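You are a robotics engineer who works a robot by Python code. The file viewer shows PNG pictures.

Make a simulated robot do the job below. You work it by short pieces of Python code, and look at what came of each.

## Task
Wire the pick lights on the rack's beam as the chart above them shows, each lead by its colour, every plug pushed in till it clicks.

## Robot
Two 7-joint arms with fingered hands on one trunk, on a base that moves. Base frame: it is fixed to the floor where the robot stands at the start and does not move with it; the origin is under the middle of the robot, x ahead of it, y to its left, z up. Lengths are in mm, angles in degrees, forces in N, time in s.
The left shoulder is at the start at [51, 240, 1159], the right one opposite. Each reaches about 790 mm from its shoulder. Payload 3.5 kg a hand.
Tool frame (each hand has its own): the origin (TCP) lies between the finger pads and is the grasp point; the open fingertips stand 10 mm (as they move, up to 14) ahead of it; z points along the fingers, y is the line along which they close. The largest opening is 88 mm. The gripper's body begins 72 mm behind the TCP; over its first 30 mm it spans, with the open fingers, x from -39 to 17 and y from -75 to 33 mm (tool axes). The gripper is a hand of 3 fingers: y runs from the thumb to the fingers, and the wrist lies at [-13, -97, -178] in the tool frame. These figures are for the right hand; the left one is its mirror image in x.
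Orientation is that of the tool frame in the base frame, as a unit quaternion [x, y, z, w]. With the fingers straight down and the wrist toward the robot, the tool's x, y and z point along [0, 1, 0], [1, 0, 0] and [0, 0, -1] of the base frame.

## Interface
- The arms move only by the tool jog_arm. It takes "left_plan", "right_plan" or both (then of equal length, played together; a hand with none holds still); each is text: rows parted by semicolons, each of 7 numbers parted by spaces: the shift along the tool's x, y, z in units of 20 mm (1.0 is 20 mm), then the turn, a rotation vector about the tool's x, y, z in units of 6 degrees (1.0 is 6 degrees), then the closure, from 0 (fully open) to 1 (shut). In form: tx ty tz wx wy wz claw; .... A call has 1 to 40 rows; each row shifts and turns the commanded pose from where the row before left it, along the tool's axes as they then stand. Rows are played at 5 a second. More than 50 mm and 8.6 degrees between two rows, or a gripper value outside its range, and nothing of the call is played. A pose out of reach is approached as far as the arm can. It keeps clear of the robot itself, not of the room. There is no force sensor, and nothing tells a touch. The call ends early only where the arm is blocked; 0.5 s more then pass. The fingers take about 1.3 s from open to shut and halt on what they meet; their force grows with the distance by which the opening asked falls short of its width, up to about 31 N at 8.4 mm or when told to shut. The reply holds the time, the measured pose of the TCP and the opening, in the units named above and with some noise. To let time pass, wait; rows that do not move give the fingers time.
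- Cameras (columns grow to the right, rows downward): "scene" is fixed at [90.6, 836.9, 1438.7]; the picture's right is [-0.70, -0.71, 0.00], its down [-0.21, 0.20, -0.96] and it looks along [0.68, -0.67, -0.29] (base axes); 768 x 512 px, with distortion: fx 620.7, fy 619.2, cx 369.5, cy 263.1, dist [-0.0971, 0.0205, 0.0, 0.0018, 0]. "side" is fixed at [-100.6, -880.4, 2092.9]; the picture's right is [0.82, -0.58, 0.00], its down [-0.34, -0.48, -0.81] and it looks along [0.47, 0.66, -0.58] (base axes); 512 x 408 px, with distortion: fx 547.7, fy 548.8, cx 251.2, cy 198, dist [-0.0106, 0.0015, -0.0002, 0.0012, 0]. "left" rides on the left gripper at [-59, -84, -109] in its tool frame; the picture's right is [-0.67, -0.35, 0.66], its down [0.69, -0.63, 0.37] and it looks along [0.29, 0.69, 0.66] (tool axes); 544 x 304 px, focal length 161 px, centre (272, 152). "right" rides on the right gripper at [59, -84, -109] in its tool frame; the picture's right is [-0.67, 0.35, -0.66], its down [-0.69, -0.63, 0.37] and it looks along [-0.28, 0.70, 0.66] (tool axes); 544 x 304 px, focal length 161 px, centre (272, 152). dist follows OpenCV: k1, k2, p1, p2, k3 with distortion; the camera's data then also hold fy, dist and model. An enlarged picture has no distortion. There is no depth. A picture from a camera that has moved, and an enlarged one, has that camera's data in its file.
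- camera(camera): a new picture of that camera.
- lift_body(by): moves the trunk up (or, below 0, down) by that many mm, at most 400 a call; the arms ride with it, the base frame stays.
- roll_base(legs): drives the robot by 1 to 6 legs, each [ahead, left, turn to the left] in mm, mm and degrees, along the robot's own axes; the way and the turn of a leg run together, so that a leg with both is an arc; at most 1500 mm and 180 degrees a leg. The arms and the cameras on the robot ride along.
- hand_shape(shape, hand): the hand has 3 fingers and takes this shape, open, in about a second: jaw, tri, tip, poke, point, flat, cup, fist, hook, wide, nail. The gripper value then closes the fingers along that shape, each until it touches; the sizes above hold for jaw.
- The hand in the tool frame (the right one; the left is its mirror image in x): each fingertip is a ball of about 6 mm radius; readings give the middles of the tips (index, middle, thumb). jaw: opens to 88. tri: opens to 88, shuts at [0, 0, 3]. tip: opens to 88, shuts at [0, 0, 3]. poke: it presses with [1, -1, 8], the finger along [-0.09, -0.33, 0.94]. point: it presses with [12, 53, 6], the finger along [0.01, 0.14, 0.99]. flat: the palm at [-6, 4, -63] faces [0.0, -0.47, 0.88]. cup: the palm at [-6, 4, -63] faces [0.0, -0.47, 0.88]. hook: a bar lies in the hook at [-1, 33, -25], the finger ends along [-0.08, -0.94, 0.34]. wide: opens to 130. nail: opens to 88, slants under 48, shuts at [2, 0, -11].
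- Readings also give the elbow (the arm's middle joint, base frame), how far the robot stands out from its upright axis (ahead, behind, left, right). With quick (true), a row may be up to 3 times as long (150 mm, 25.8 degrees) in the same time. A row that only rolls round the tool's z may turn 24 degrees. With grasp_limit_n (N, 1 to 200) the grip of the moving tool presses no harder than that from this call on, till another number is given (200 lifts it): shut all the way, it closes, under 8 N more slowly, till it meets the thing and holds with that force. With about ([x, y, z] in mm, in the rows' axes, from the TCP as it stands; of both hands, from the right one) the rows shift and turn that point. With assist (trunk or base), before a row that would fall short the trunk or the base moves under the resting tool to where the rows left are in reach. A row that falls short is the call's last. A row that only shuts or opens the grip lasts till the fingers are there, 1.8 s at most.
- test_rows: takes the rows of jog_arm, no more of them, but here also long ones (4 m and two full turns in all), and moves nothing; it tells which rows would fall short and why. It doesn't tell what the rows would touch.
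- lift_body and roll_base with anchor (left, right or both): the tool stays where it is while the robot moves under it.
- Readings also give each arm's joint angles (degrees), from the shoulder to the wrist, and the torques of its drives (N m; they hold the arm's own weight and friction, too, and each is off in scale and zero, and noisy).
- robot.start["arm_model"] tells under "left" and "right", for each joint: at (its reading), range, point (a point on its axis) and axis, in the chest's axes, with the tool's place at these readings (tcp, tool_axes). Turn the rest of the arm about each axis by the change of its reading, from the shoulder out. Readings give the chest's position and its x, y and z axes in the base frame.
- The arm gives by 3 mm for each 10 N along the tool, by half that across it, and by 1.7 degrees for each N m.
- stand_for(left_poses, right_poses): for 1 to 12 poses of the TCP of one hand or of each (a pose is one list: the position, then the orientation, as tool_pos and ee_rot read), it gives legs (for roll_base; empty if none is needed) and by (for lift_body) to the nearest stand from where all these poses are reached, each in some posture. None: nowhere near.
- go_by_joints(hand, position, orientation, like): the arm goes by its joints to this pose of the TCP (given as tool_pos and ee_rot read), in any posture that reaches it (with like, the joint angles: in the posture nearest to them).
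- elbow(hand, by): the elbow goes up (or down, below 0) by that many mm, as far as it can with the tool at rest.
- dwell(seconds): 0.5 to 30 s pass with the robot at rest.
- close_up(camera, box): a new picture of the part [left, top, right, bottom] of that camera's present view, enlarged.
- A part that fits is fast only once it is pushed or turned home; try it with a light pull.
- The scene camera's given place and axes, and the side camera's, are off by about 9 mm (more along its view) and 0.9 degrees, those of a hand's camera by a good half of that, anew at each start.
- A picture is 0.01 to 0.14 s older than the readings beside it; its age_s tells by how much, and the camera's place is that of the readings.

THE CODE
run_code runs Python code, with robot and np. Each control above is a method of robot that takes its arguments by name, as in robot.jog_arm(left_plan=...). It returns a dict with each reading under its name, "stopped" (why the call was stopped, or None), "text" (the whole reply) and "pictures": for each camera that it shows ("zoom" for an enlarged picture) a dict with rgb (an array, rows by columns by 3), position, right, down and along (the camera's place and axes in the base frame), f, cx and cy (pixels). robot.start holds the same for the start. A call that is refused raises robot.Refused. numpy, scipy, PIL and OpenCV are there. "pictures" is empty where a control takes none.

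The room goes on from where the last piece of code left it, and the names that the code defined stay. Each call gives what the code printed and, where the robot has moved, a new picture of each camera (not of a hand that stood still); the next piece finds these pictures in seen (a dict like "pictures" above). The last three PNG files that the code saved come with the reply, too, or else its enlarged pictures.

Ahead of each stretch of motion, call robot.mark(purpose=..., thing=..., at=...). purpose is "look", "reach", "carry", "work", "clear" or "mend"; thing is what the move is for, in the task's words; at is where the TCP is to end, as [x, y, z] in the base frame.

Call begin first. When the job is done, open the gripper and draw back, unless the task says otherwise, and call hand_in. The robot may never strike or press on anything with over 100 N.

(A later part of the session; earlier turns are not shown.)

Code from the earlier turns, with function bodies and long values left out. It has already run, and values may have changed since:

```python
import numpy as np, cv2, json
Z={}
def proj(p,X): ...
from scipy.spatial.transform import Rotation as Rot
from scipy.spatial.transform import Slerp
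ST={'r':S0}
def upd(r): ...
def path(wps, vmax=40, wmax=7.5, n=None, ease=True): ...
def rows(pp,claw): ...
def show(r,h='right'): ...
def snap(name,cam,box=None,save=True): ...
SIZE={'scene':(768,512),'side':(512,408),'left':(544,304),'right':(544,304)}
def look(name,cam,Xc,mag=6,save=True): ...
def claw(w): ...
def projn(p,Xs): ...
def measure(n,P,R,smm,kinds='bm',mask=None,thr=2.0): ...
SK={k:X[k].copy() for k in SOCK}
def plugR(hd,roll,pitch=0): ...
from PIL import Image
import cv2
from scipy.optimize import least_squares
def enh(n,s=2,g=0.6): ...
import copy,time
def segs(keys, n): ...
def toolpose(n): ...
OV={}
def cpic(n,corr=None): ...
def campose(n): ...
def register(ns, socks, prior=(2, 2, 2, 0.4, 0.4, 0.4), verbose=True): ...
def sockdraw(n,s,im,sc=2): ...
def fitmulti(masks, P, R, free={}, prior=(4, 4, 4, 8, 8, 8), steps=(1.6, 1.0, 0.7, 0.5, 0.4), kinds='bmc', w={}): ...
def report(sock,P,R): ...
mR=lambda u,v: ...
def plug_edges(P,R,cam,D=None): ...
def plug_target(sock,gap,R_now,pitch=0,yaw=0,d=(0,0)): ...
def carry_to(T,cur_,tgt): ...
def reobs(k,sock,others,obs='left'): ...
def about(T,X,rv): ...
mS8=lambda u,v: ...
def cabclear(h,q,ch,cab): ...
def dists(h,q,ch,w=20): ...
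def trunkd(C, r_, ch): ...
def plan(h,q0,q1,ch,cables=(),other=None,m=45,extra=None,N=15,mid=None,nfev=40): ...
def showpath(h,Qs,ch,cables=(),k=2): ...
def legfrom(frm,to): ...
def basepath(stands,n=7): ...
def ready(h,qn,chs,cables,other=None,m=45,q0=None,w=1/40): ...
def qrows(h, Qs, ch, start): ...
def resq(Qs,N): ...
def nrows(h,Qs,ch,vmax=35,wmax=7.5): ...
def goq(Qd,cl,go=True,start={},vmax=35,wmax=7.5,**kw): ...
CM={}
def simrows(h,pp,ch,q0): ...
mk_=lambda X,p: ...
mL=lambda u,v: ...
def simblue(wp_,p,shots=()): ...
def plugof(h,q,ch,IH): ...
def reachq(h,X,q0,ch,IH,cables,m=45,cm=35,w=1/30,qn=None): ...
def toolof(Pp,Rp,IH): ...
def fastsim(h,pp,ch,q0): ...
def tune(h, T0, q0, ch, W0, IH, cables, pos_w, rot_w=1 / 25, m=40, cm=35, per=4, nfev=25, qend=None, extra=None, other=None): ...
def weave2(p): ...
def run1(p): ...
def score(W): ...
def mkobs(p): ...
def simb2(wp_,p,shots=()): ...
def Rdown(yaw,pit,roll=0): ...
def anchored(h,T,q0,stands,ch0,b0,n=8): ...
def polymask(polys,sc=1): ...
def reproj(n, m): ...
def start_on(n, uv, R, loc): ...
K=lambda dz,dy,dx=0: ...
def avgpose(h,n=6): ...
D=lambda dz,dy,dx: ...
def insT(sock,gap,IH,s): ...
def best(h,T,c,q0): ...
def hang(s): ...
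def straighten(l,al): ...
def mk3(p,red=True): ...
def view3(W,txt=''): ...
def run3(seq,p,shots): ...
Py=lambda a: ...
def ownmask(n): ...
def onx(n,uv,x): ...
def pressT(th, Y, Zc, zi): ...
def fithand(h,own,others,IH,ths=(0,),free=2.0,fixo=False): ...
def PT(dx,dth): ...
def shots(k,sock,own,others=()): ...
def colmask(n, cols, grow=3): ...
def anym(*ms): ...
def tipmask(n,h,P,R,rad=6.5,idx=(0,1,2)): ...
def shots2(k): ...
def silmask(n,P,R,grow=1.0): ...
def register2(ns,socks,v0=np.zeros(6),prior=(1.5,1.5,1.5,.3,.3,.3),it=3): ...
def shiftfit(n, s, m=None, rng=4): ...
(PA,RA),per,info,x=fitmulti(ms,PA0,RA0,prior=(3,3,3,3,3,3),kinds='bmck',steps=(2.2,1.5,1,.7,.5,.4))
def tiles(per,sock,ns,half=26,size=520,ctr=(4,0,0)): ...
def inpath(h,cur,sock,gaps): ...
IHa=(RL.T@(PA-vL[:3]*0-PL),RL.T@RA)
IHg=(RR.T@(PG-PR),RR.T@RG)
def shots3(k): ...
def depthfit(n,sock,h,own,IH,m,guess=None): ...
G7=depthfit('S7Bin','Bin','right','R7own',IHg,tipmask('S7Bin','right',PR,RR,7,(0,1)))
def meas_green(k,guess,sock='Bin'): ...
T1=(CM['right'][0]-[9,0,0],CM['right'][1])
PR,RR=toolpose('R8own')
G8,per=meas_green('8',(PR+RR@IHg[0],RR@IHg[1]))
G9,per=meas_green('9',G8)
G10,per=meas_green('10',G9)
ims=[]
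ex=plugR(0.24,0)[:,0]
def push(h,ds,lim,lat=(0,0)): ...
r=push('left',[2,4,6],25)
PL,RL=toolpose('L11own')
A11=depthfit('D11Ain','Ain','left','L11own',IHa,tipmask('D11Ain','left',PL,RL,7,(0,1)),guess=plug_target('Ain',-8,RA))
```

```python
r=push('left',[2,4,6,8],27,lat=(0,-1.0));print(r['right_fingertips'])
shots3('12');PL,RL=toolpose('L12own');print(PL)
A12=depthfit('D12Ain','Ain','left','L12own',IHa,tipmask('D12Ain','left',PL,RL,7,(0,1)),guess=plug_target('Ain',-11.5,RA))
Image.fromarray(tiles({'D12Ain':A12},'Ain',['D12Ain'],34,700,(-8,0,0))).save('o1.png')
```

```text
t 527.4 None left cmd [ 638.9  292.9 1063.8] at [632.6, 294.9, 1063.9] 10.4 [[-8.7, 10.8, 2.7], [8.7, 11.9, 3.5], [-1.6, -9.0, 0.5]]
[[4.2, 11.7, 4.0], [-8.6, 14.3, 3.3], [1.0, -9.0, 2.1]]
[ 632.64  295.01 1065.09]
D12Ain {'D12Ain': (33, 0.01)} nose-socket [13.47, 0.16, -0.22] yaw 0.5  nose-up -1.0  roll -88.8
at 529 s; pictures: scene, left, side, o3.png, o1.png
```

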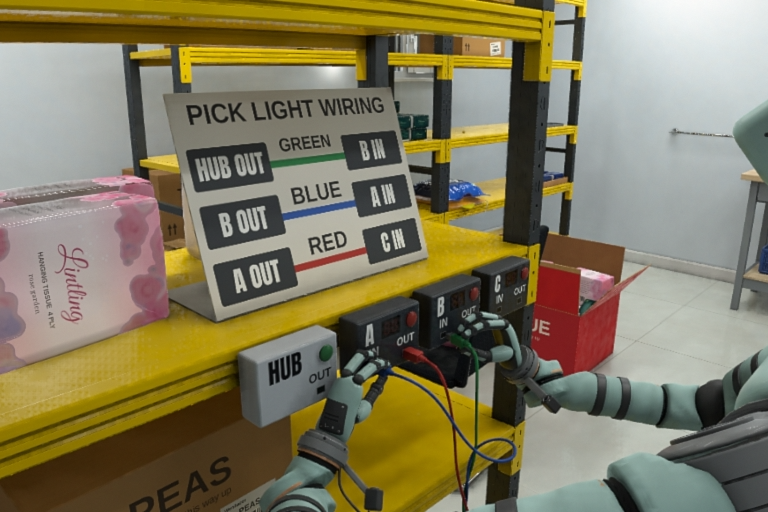

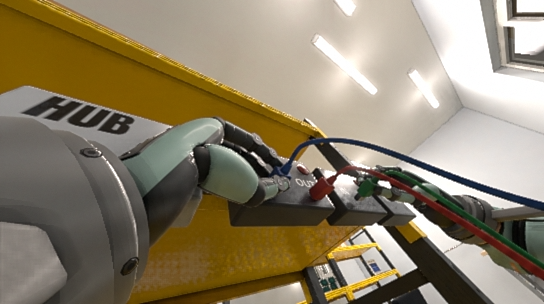

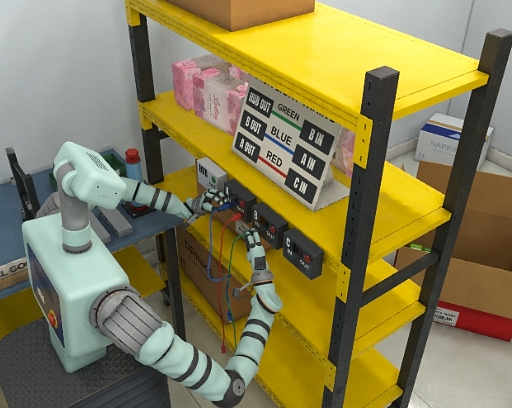

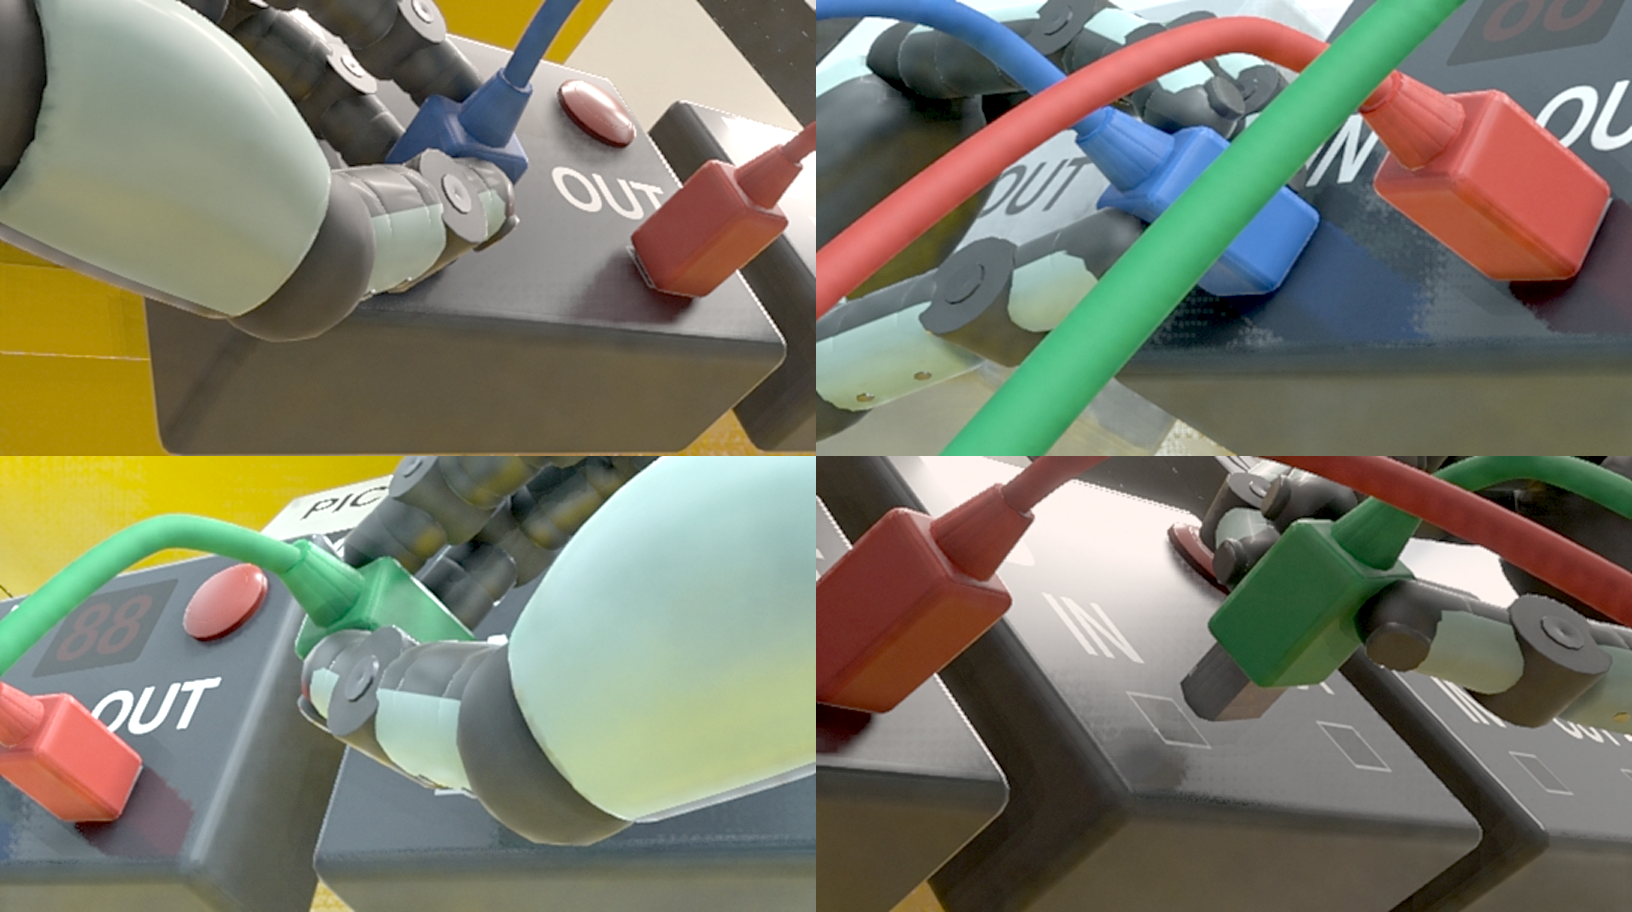

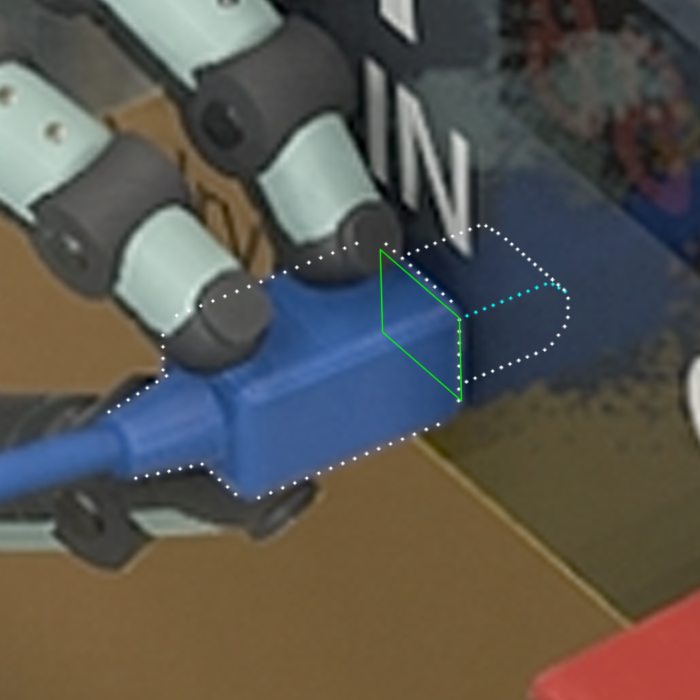

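```python
robot.mark(purpose='work',thing="light pull on the blue plug in A IN",at=[float(v) for v in CM['left'][0]-ex*14])
r=push('left',[-4,-8,-11,-14],18,lat=(1,0.5));print(r['right_fingertips'])
shots3('13');PL,RL=toolpose('L13own');print(PL)
A13=depthfit('D13Ain','Ain','left','L13own',IHa,tipmask('D13Ain','left',PL,RL,7,(0,1)),guess=plug_target('Ain',-12.4,RA))
Image.fromarray(tiles({'D13Ain':A13},'Ain',['D13Ain'],34,700,(-8,0,0))).save('o1.png')
```

```text
t 530.0 None left cmd [ 624.9  293.8 1064.3] at [628.2, 295.0, 1063.7] 10.5 [[-5.7, 11.1, 3.2], [8.6, 11.8, 4.0], [0.4, -8.7, 1.0]]
[[4.2, 11.7, 4.0], [-7.3, 13.7, 4.4], [1.0, -9.0, 2.1]]
[ 628.12  294.6  1063.81]
D13Ain {'D13Ain': (33, 0.03)} nose-socket [12.58, -0.04, 0.09] yaw 0.6  nose-up 0.4  roll -88.8
at 531 s; pictures: scene, left, side, o3.png, o1.png
```

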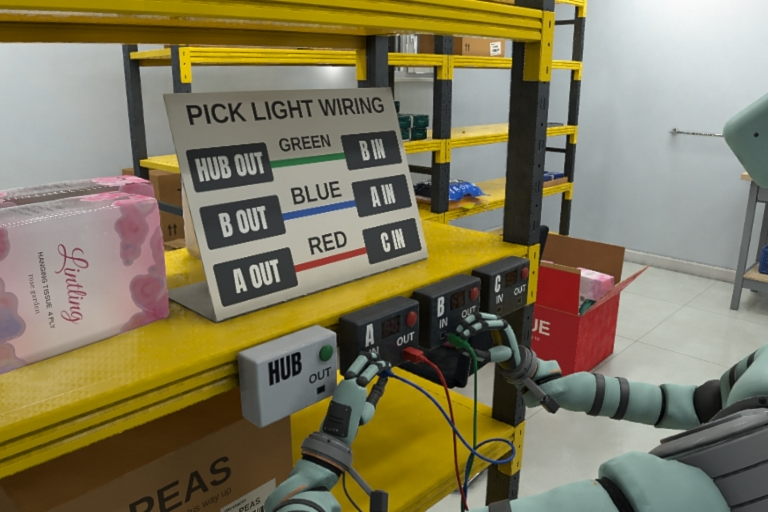

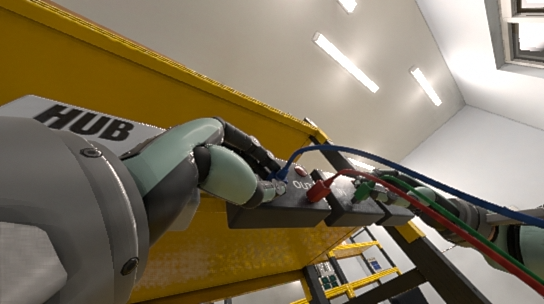

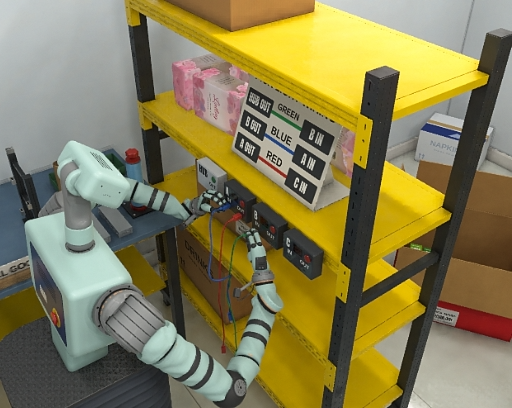

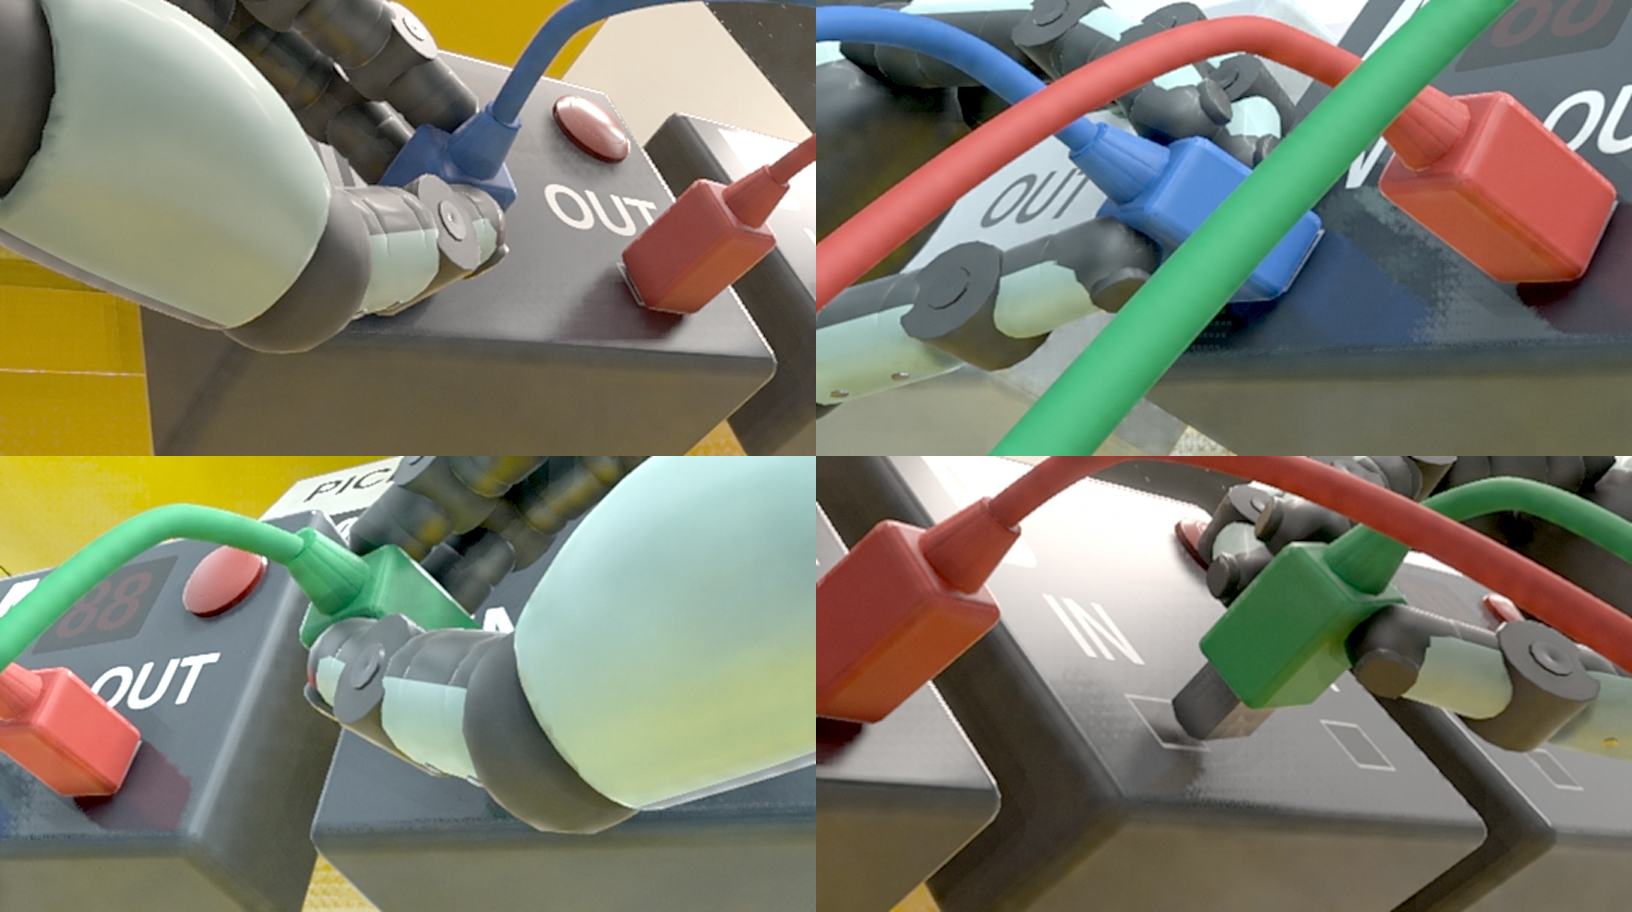

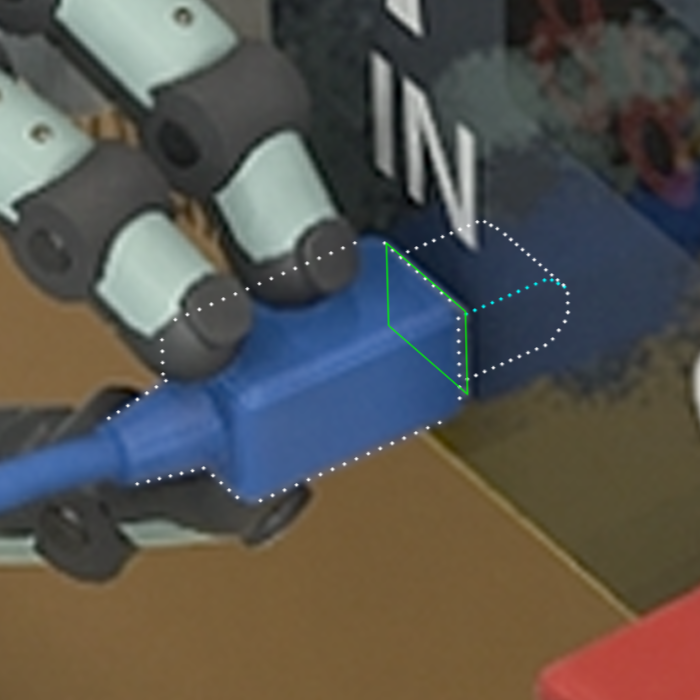

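```python
C0=CM['left'];T1=(C0[0]+ex*3.5,C0[1]);T2=(T1[0]-C0[1][:,2]*38,C0[1])
robot.mark(purpose='clear',thing="blue plug, latched in A IN",at=[float(v) for v in T2[0]])
pp,cl=segs([(C0,1),(T1,1)],[1]);p2=path([T1,T2],14)
r=robot.jog_arm(left_plan=rows(pp,1)+'; 0 0 0 0 0 0 %.3f; '%claw(32)+rows(p2,claw(32)));show(r,'left');CM['left']=T2;print(r['right_fingertips'],r['right_opening'])
def burst(name,cam,X,n=8,dt=0.0,mag=6):
    p=look(name+'0',cam,X,mag,save=False);u,v=proj(cpic('_now'),X);W,H=SIZE[cam];w,h=W/mag,H/mag;box=[u-w/2,v-h/2,u+w/2,v+h/2]
    for i in range(1,n):
        if dt:time.sleep(dt)
        snap(name+str(i),cam,box,save=False)
burst('W','scene',SK['Bin']-[14,0,0],10,0.2);ims=[]
for i in range(10):
    OV['W%d'%i]=OV['Sg5'];im=enh('W%d'%i,1.6)[250:560,450:830].copy()
    for y in range(0,310,40):cv2.line(im,(0,y),(380,y),(255,0,0),1)
    for x_ in range(0,380,40):cv2.line(im,(x_,0),(x_,310),(255,0,0),1)
    ims.append(im)
Image.fromarray(np.vstack([np.hstack(ims[:5]),np.hstack(ims[5:])])).save('o1.png')
```

```text
t 534.1 stopped None | left [ 619.5  331.  1061.3] open 31.6 q [55.3, 61.4, -70.6, 83.8, 19.9, 89.1, 12.2] elbow [358.4, 627.5, 1078.7] clear (17, 19, 'lights')
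[[3.9, 11.3, 2.5], [-7.3, 13.7, 4.4], [1.6, -10.3, 2.2]] 11.2
at 537 s; pictures: scene, left, side, o1.png
```

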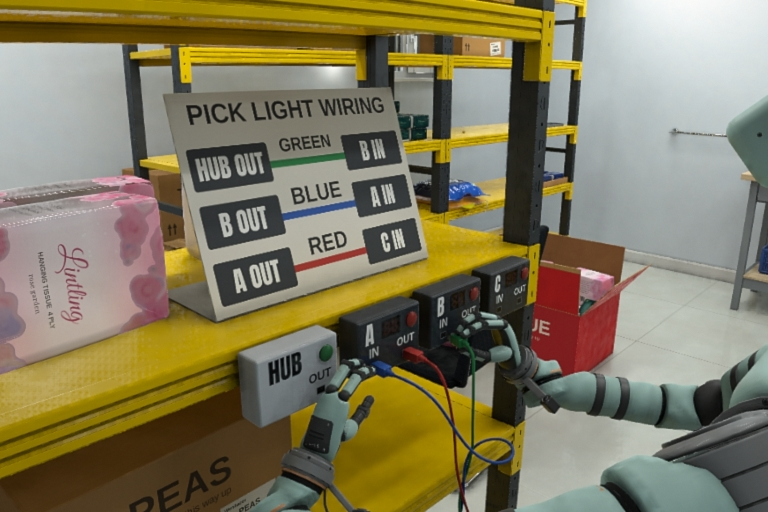

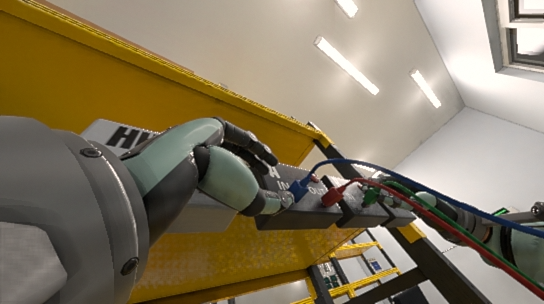

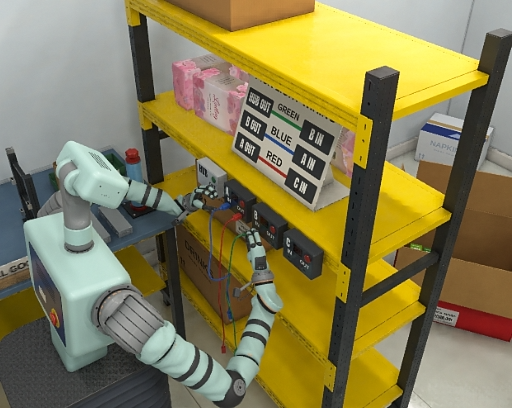

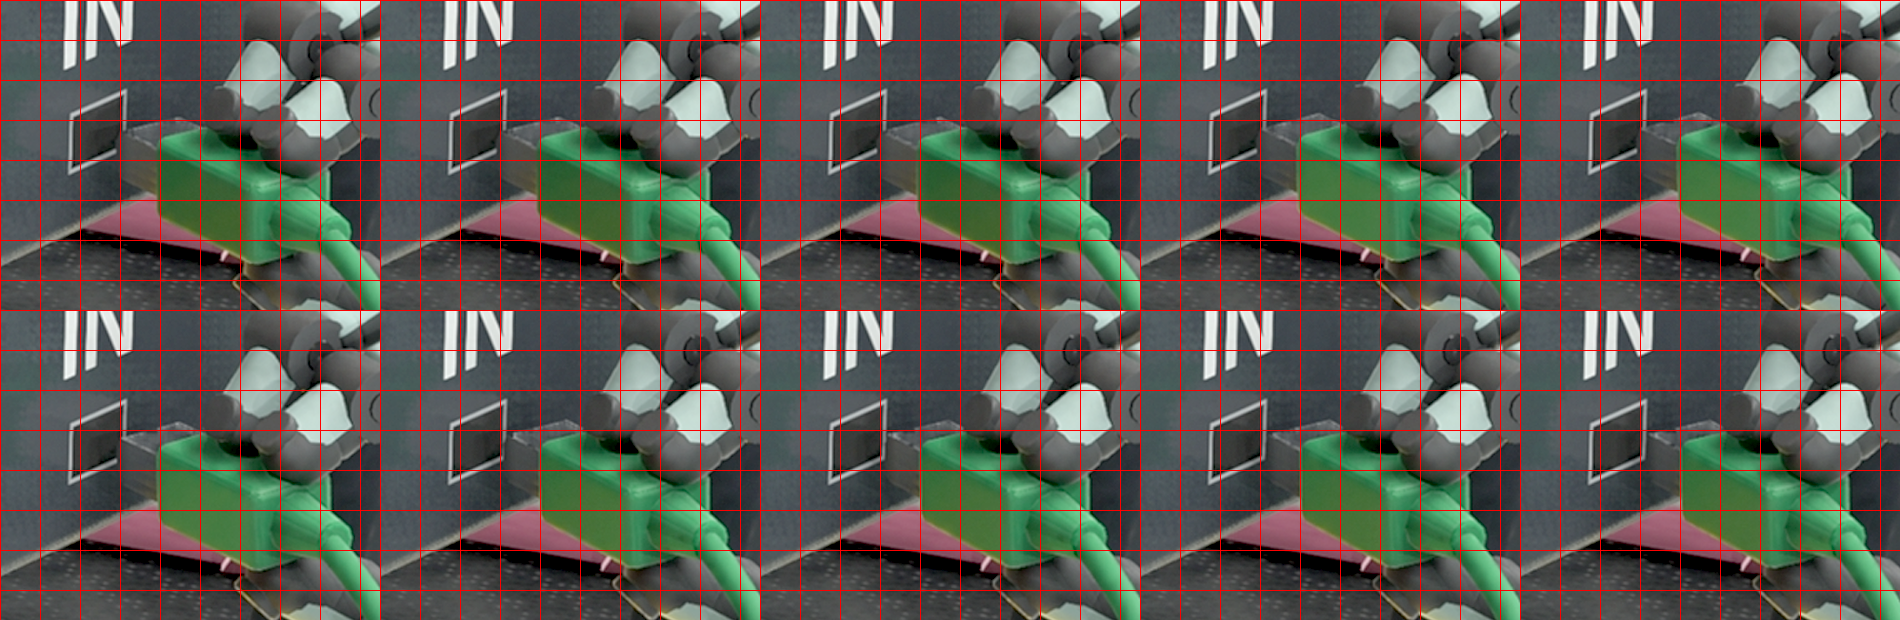

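```python
PR,RR=toolpose('R13own');look('R14own','right',PR+[8,0,-3],4,save=False);look('S14Bin','scene',SK['Bin']-[14,0,0],6,save=False);look('L14Bin','left',SK['Bin']-[12,0,0],6,save=False);look('D14','side',[570,200,800],2.2,save=False);OV['S14Bin']=OV['Sg5']
g=about(G10,G10[0]-G10[1][:,0]*15,[0,0,-9]);g=about(g,g[0],[0,-5,0])
G14,per=meas_green('14',g);Image.fromarray(tiles(per,'Bin',list(per),32,560,(-5,0,0))).save('o1.png');Image.fromarray(enh('D14',2.5)).save('o2.png')
PR,RR=toolpose('R14own');IHg=(RR.T@(G14[0]-PR),RR.T@G14[1]);print('theta',np.degrees(np.arcsin(IHg[1][2,0])),[(IHg[1].T@(np.array(t)-IHg[0])).round(1).tolist() for t in ST['r']['right_fingertips']])
```

```text
reg L14Bin [1.77, 1.07, -2.1, 0.11, -0.1, -0.03] 42 med 0.038000000000000006
{'L14Bin': (108, 0.07), 'S14Bin': (92, 0.13), 'R14own': (32, 0.05)} [-1.03 -1.46  1.29]
nose-socket [-2.46, -10.23, -0.21] yaw -18.7  nose-up 2.3  roll 90.0
   in tool [-20.77   3.41   5.83] [-0.99  0.14 -0.01] tool [ 613.83  132.66 1063.5 ] [-0.    0.14  0.13]
theta -0.6574258713555315 [[-23.3, 10.9, 4.6], [-11.9, 11.9, 2.7], [-24.0, -10.8, 2.9]]
at 542 s; pictures: o1.png, o2.png
```

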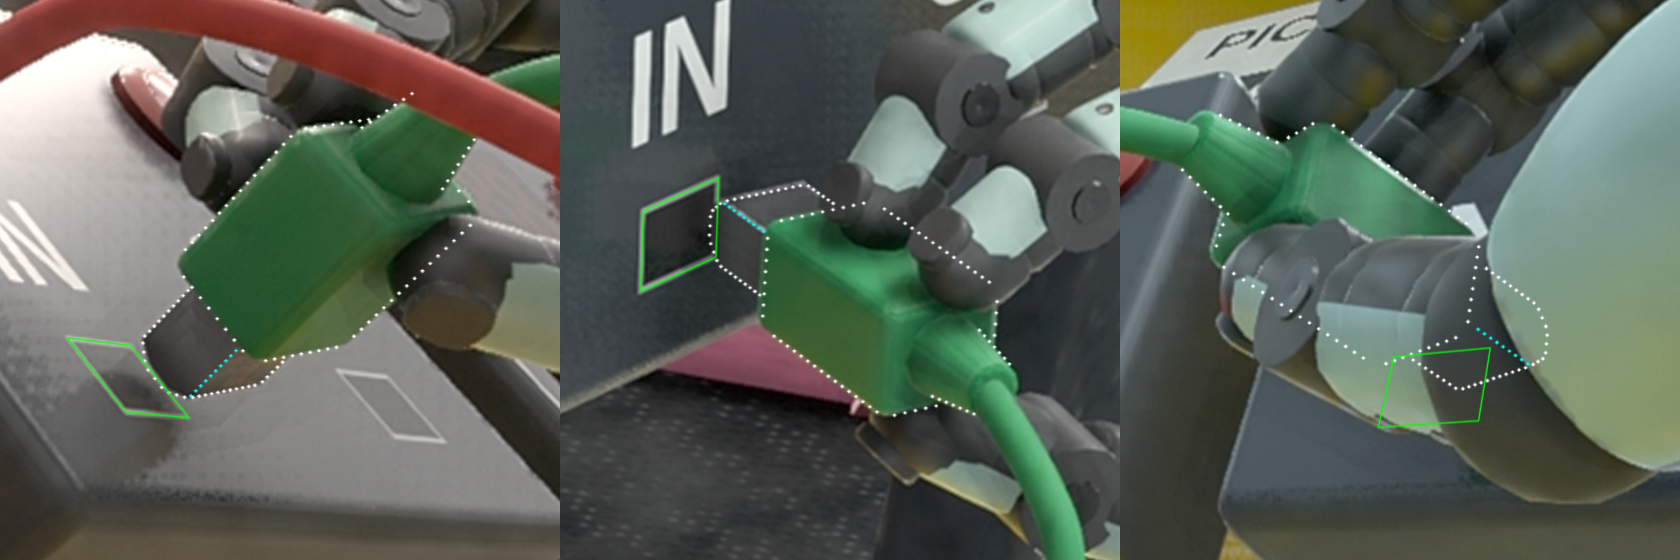

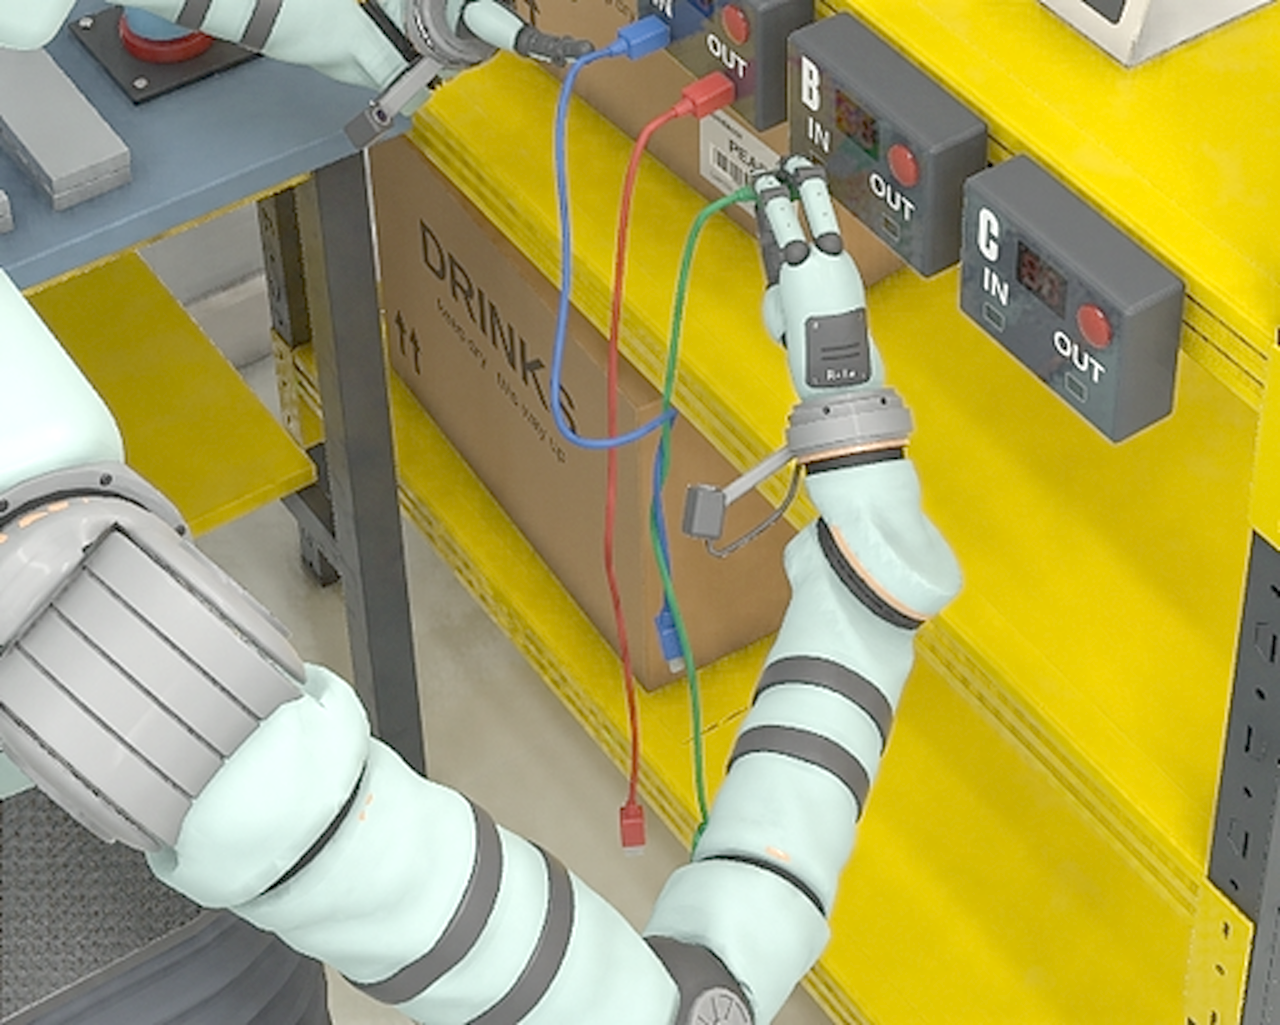

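```python
def boxfor(cam,X,mag=6):
    snap('_now',cam,save=False);u,v=proj(cpic('_now'),X);W,H=SIZE[cam];w,h=W/mag,H/mag;return [u-w/2,v-h/2,u+w/2,v+h/2]
def fastfit(nS,nL,guess,h,sock,tool,inside=False,cols='RB',steps=(1.6,.9,.5)):
    ms={nL:anym(colmask(nL,cols),tipmask(nL,h,*tool,5,(2,))),nS:tipmask(nS,h,*tool,7,(0,1))};P0,R0=guess;x=np.zeros(6);pics={n:cpic(n) for n in ms};pr=np.array([3,3,3,4,4,4.])
    g=lambda x:(P0+R0@x[:3],R0@Rot.from_rotvec(x[3:],degrees=True).as_matrix())
    for s in steps:
        Ms={n:measure(n,*g(x),s,'bmck',(lambda m:(lambda X,p:(inside and X[0]>SK[sock][0]-.8) or m(*proj(p,X))))(ms[n])) for n in ms};sc=max(.2,s/3)
        A={n:[np.array([m[i] for m in Ms[n]]) for i in range(4)] for n in ms}
        def ee(x):
            P,R=g(x);return np.concatenate([((projn(pics[n],P+A[n][0]@R.T)[0]-A[n][1])*A[n][2]).sum(1)*A[n][3] for n in ms])
        def res(x):
            e=ee(x)/sc;return np.concatenate([np.sign(e)*np.sqrt(np.log1p(e*e)),x/pr])
        x=least_squares(res,x,max_nfev=8,xtol=1e-3,ftol=1e-3).x
    e=np.abs(ee(x));return g(x),(len(e),round(float(np.median(e)),2))
g=about(G14,G14[0]-G14[1][:,0]*15,[0,1.5,2.5]);t0=time.time();Gx,q_=fastfit('S14Bin','L14Bin',g,'right','Bin',(PR,RR));print(time.time()-t0,q_);report('Bin',*Gx)
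```

```text
0.3181264400482178 (201, 0.12)
nose-socket [-2.47, -10.25, -0.2] yaw -18.7  nose-up 2.3  roll 90.0
at 542 s; pictures: none, as the robot has not moved
```

```python
bS=boxfor('scene',SK['Bin']-[14,0,0]);bL=boxfor('left',SK['Bin']-[12,0,0]);NK=[20]
def peek(guess,inside=False,steps=(2.2,1.3,.8,.5)):
    NK[0]+=1;k=NK[0];snap('S%d'%k,'scene',bS,save=False);snap('L%d'%k,'left',bL,save=False);OV['S%d'%k]=OV['Sg5'];OV['L%d'%k]=OV['L14Bin']
    G,q_=fastfit('S%d'%k,'L%d'%k,guess,'right','Bin',CM['right'],inside,steps=steps);print(k,q_,end=' ');d=report('Bin',*G);return G,d,q_
def stepto(h,G,tgts):
    pp=[CM[h]]+[carry_to(CM[h],G,t) for t in tgts];r=robot.jog_arm(**{h+'_plan':rows(pp,1)});upd(r);CM[h]=pp[-1];print('   t',r['time'],r['stopped'],r[h+'_tool_pos'],r[h+'_fingertips']);return tgts[-1]
robot.mark(purpose='work',thing="start the green plug into B IN",at=[float(v) for v in CM['right'][0]+[6,4,0]])
G,d,q_=peek(G14,steps=(3,2,1.2,.7,.5));ok=q_[0]>150 and q_[1]<.22
if ok:
    tg=plug_target('Bin',3.5,G[1],yaw=-8,d=(-.2,0));sl=Slerp([0,1],Rot.from_matrix([G[1],tg[1]]))
    mid=(G[0]*.55+tg[0]*.45-ex*1.5,sl(.45).as_matrix());g=stepto('right',G,[mid,tg])
    for it in range(4):
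        G,d,q_=peek(g);ok=q_[0]>150 and q_[1]<.22
        if not ok:break
        yaw=Rot.from_matrix(G[1]).as_euler('ZYX',degrees=True);tg=lambda gap:plug_target('Bin',gap,G[1],yaw=yaw[0]-.24,pitch=-yaw[1]*.5,d=(-.2,0))
        if it>0 and abs(d[1]+.2)<.8 and abs(d[2])<.7:
            g=stepto('right',G,[tg(.5),tg(-2),tg(-4.5)]);G,d,q_=peek(plug_target('Bin',-3,G[1],yaw=yaw[0]),inside=True);break
        g=stepto('right',G,[tg(2.0)])
k=NK[0];Image.fromarray(tiles({'S%d'%k:G,'L%d'%k:G},'Bin',['S%d'%k,'L%d'%k],32,640,(-5,0,0))).save('o1.png')
```

```text
21 (136, 0.18) nose-socket [-2.74, -9.68, -0.02] yaw -16.8  nose-up 1.8  roll 87.6
at 545 s; pictures: o1.png
```

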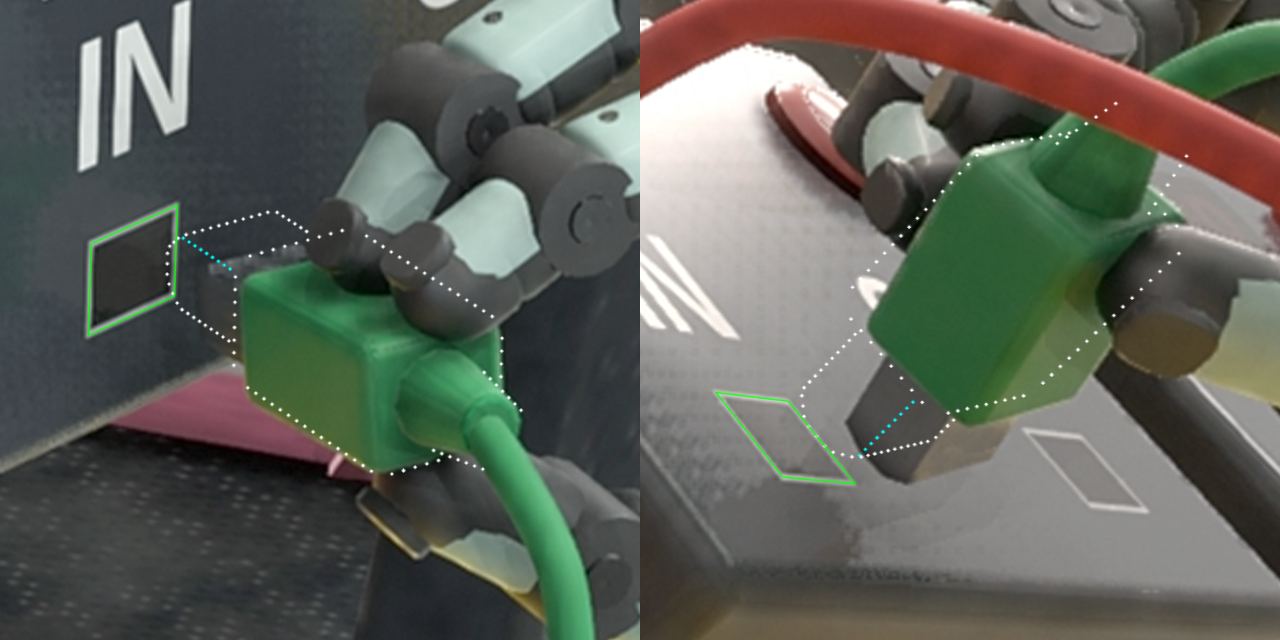

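```python
VB=np.array([[x,y,z] for x in(-25.2,-.4) for y in(-6.5,6.5) for z in(-7.1,7.1)]);VC=np.array([[x,rr*np.cos(a),rr*np.sin(a)] for x,rr in((-25.6,4.6),(-35.5,3.)) for a in np.arange(8)*np.pi/4])
def colpix(n,c):
    im=cv2.resize(Z[n]['rgb'],None,fx=.5,fy=.5,interpolation=cv2.INTER_AREA).astype(float)+4;R_,G_,B_=im.transpose(2,0,1)
    return {'G':(G_>1.22*R_)&(G_>1.12*B_),'B':(B_>1.4*R_)&(B_>1.2*G_),'R':(R_>1.6*G_)&(R_>1.6*B_)}[c]
def coarse2(ns,G,c='G',piv=20,big=1.):
    Ms=[colpix(n,c).astype(np.float32)*2-1 for n in ns];ps=[cpic(n) for n in ns];X=G[0]-G[1][:,0]*piv;ey=np.cross([0,0,1],G[1][:,0]);ey/=np.linalg.norm(ey)
    def g(x):
        P,R=about(about(G,X,ey*x[1]),X,[0,0,x[0]]);return P+R[:,0]*x[2]+ey*x[3]+[0,0,x[4]],R
    def sc(x):
        P,R=g(x);s=0
        for M,p in zip(Ms,ps):
            uv=projn(p,P+np.vstack([VB,VC])@R.T)[0]/2;o=np.maximum(np.floor(uv.min(0)).astype(int),0);e=np.minimum(np.ceil(uv.max(0)).astype(int)+1,M.shape[::-1])
            if (e<=o).any():continue
            T=np.zeros((e-o)[::-1],np.uint8)
            for a in (uv[:8],uv[8:]):cv2.fillConvexPoly(T,cv2.convexHull(((a-o)*16).astype(np.int32)),1,8,4)
            s+=(M[o[1]:e[1],o[0]:e[0]]*T).sum()
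        return s
    x=np.zeros(5);b=sc(x)
    for st in (np.array([6,6,2,2,2.])*big,np.array([3,3,1,1,1.]),np.array([1.5,1.5,.5,.5,.5])):
        for rep in range(4):
            ch_=False
            for i in range(5):
                for s in (1,-1):
                    y=x.copy();y[i]+=s*st[i];v=sc(y)
                    if v>b:b,x,ch_=v,y,True;break
            if not ch_:break
    return g(x)
for k,g0 in (('21',G14),('14Bin',G10)):
    t0=time.time();g=coarse2(['S'+k,'L'+k],g0);t1=time.time();report('Bin',*g);Gx,q_=fastfit('S'+k,'L'+k,g,'right','Bin',CM['right'],steps=(1.8,1,.5));print(t1-t0,time.time()-t1,q_);report('Bin',*Gx)
    if k=='21':G21=Gx
Image.fromarray(tiles({'S21':G21,'L21':G21},'Bin',['S21','L21'],32,640,(-5,0,0))).save('o1.png')
IHg=(RR.T@(G21[0]-PR),RR.T@G21[1]);print(IHg[0],'theta',np.degrees(np.arcsin(IHg[1][2,0])),[(IHg[1].T@(np.array(t)-IHg[0])).round(1).tolist() for t in ST['r']['right_fingertips']],RR[:,2])
```

```text
nose-socket [-4.03, -11.49, -3.16] yaw -21.7  nose-up -3.7  roll 90.0
0.03300285339355469 0.30512428283691406 (191, 0.08)
nose-socket [-4.37, -12.34, -4.25] yaw -22.6  nose-up -5.5  roll 88.1
nose-socket [-2.1, -8.71, -1.33] yaw -16.8  nose-up -0.9  roll 90.5
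0.026398897171020508 0.303943395614624 (201, 0.12)
nose-socket [-2.46, -10.24, -0.21] yaw -18.7  nose-up 2.3  roll 90.1
[-19.89   1.29   3.97] theta -5.26585063382646 [[-23.5, 9.7, 4.8], [-12.5, 12.4, 2.2], [-21.3, -11.8, 2.4]] [0.3  0.95 0.09]
at 545 s; pictures: o1.png
```

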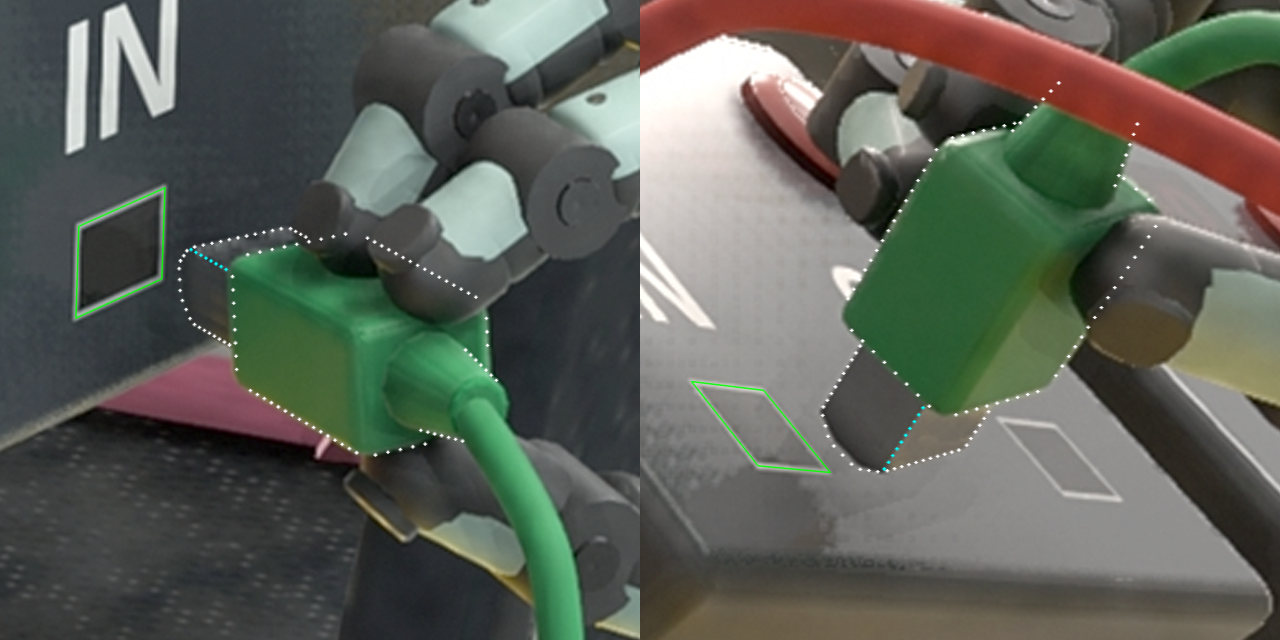

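```python
def peek(guess,inside=False):
    NK[0]+=1;k=NK[0];snap('L%d'%k,'left',bL,save=False);snap('S%d'%k,'scene',bS,save=False);OV['S%d'%k]=OV['Sg5'];OV['L%d'%k]=OV['L14Bin']
    g=coarse2(['S%d'%k,'L%d'%k],guess);G,q_=fastfit('S%d'%k,'L%d'%k,g,'right','Bin',CM['right'],inside,steps=(1.8,1,.5));print(k,q_,end=' ');d=report('Bin',*G);return G,d,q_
def ypr(R):
    e=Rot.from_matrix(plugR(.24,0).T@R).as_euler('ZYX',degrees=True);return e[0],-e[1],e[2]
G,d,q_=peek(G21);done=False
if q_[0]>130 and q_[1]<.25:
    y0=ypr(G[1])[0]+14;tg=plug_target('Bin',3.5,G[1],yaw=y0,pitch=ypr(G[1])[1]*.5,d=(-.3,0));sl=Slerp([0,1],Rot.from_matrix([G[1],tg[1]]))
    g=stepto('right',G,[(G[0]*.6+tg[0]*.4-ex*1.5,sl(.4).as_matrix()),(G[0]*.15+tg[0]*.85-ex*.7,sl(.85).as_matrix()),tg]);tries=0
    for it in range(8):
        G,d,q_=peek(g)
        if not(q_[0]>130 and q_[1]<.25):break
        yw,pt,ro=ypr(G[1]);tg=lambda gap:plug_target('Bin',gap,G[1],yaw=yw,pitch=pt,d=(-.3,0))
        if abs(d[1]+.3)<1.3 and abs(d[2])<1.3:
            g=stepto('right',G,[tg(1.8),tg(-1),tg(-4.5)]);G,d,q_=peek(plug_target('Bin',-2,G[1],yaw=yw,pitch=pt),inside=True);tries+=1
            if d[0]>1.8 and abs(d[2])<1.5 and abs(d[1])<2.5:done=True;break
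            g=stepto('right',G,[(G[0]-ex*7,G[1])]);g=(G[0]-ex*4,G[1])
            if tries>2:break
        else:g=stepto('right',G,[tg(2.8)])
if done:
    Xp=G[0]-G[1][:,0]*18;Xn=SK['Bin']+ex*(d[0]+1.5-31.5);C0=CM['right'];pp=[C0]
    for t in (.3,.65,1.):
        T=about(C0,Xp,[0,0,-11*t]);pp.append((T[0]+(Xn-Xp)*t,T[1]))
    r=robot.jog_arm(right_plan=rows(pp,1));upd(r);CM['right']=pp[-1];print(r['time'],r['right_tool_pos'],pp[-1][0],r['right_fingertips'])
    G,d,q_=peek(plug_target('Bin',-4,G[1]),inside=True)
k=NK[0];Image.fromarray(tiles({'S%d'%k:G,'L%d'%k:G},'Bin',['S%d'%k,'L%d'%k],32,640,(-5,0,0))).save('o1.png');print(done)
```

```text
22 (190, 0.08) nose-socket [-4.37, -12.36, -4.25] yaw -22.6  nose-up -5.5  roll 88.1
   t 545.8 None [615.3, 138.4, 1064.7] [[3.7, 11.3, 3.1], [-7.9, 12.3, 3.3], [1.6, -9.0, 1.0]]
23 (191, 0.07) nose-socket [-3.07, -0.78, 0.47] yaw -9.2  nose-up -3.0  roll 89.1
   t 546.9 None [622.5, 138.1, 1066.6] [[3.7, 11.3, 3.1], [-7.9, 12.3, 3.3], [1.6, -9.0, 1.0]]
24 (149, 0.11) nose-socket [3.97, -0.21, -0.07] yaw -8.1  nose-up -3.8  roll 89.6
548.3 [622.5, 136.2, 1064.0] [ 622.38  133.49 1065.1 ] [[5.9, 10.9, 3.0], [-7.9, 12.3, 3.3], [1.1, -9.9, 1.8]]
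25 (147, 0.08) nose-socket [5.19, -0.81, -0.22] yaw -6.5  nose-up 0.4  roll 90.2
True
at 549 s; pictures: scene, right, side, o1.png
```

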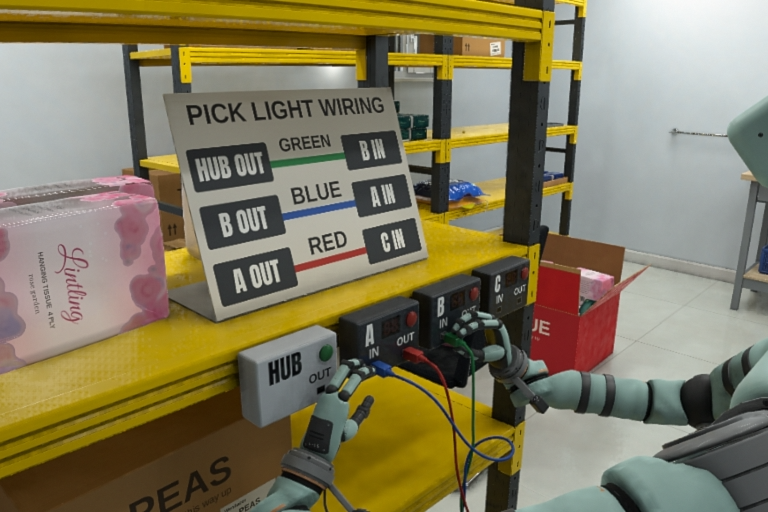

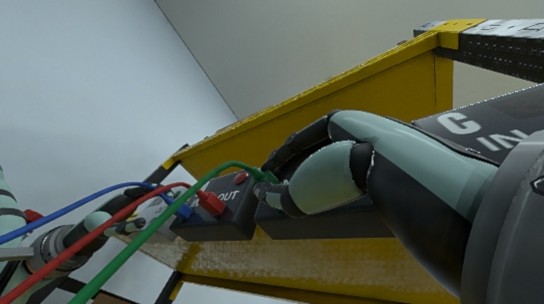

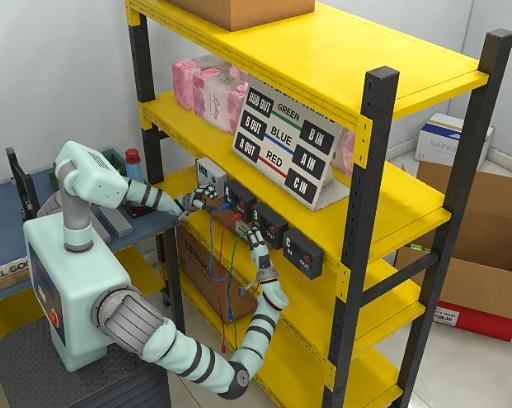

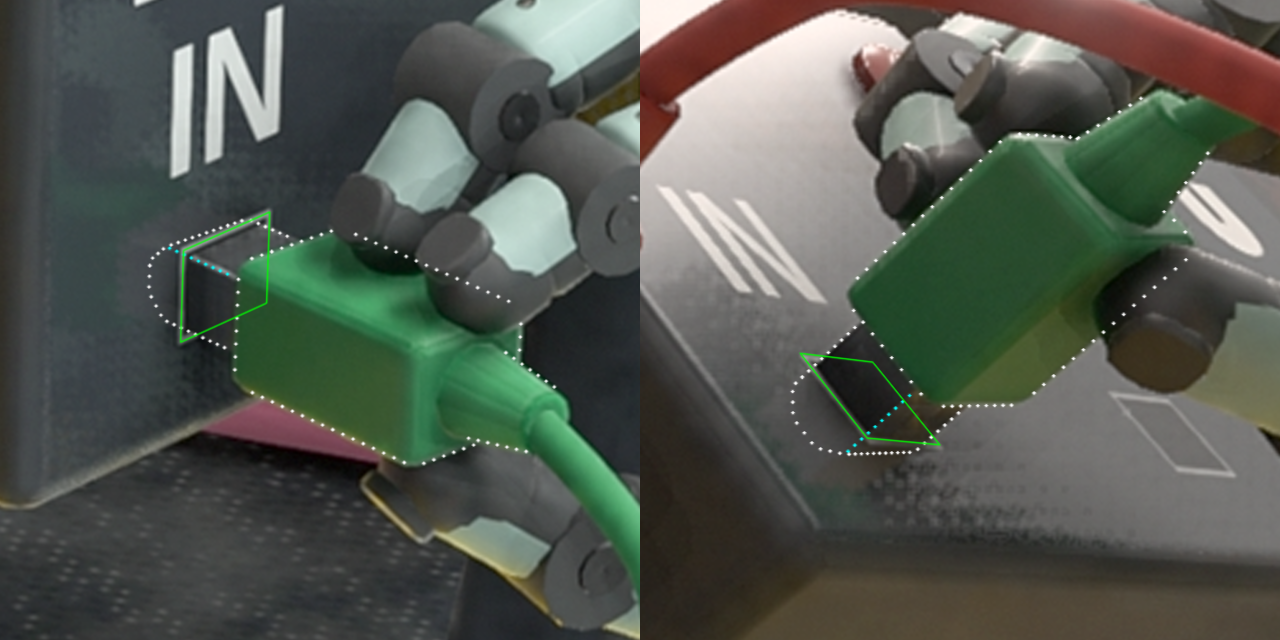

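```python
robot.mark(purpose='work',thing="push the green plug into B IN till it clicks",at=[float(v) for v in CM['right'][0]+[7,-3,0]])
push('right',[1.5,3,5],13,lat=(-3,0));G,d,q_=peek(plug_target('Bin',-7.5,G[1],yaw=-2),inside=True)
if d[0]>6:
    yw,pt,ro=ypr(G[1]);push('right',[2,4,5.5],25,lat=(np.clip(yw*.4,-2,2),np.clip(pt*.3,-1.5,1.5)));G,d,q_=peek(plug_target('Bin',-10,G[1]),inside=True)
k=NK[0];Image.fromarray(tiles({'S%d'%k:G,'L%d'%k:G},'Bin',['S%d'%k,'L%d'%k],32,640,(-8,0,0))).save('o1.png')
look('Dq','side',[630,90,1080],6)
```

```text
t 549.3 None right cmd [ 627.4  130.5 1065.1] at [625.1, 132.6, 1063.7] 12.6 [[5.9, 10.9, 3.0], [-9.0, 12.9, 3.3], [1.1, -9.9, 1.8]]
26 (132, 0.07) nose-socket [8.22, -0.36, -0.4] yaw 0.7  nose-up -0.5  roll 91.0
t 550.9 None right cmd [ 632.9  130.8 1065. ] at [629.1, 131.5, 1063.9] 11.0 [[6.0, 10.8, 2.6], [-9.1, 12.4, 3.3], [3.2, -9.5, 1.7]]
27 (123, 0.18) nose-socket [11.15, -1.1, -0.56] yaw 0.9  nose-up -0.4  roll 90.8
at 551 s; pictures: scene, right, side, o1.png, Dq.png
```

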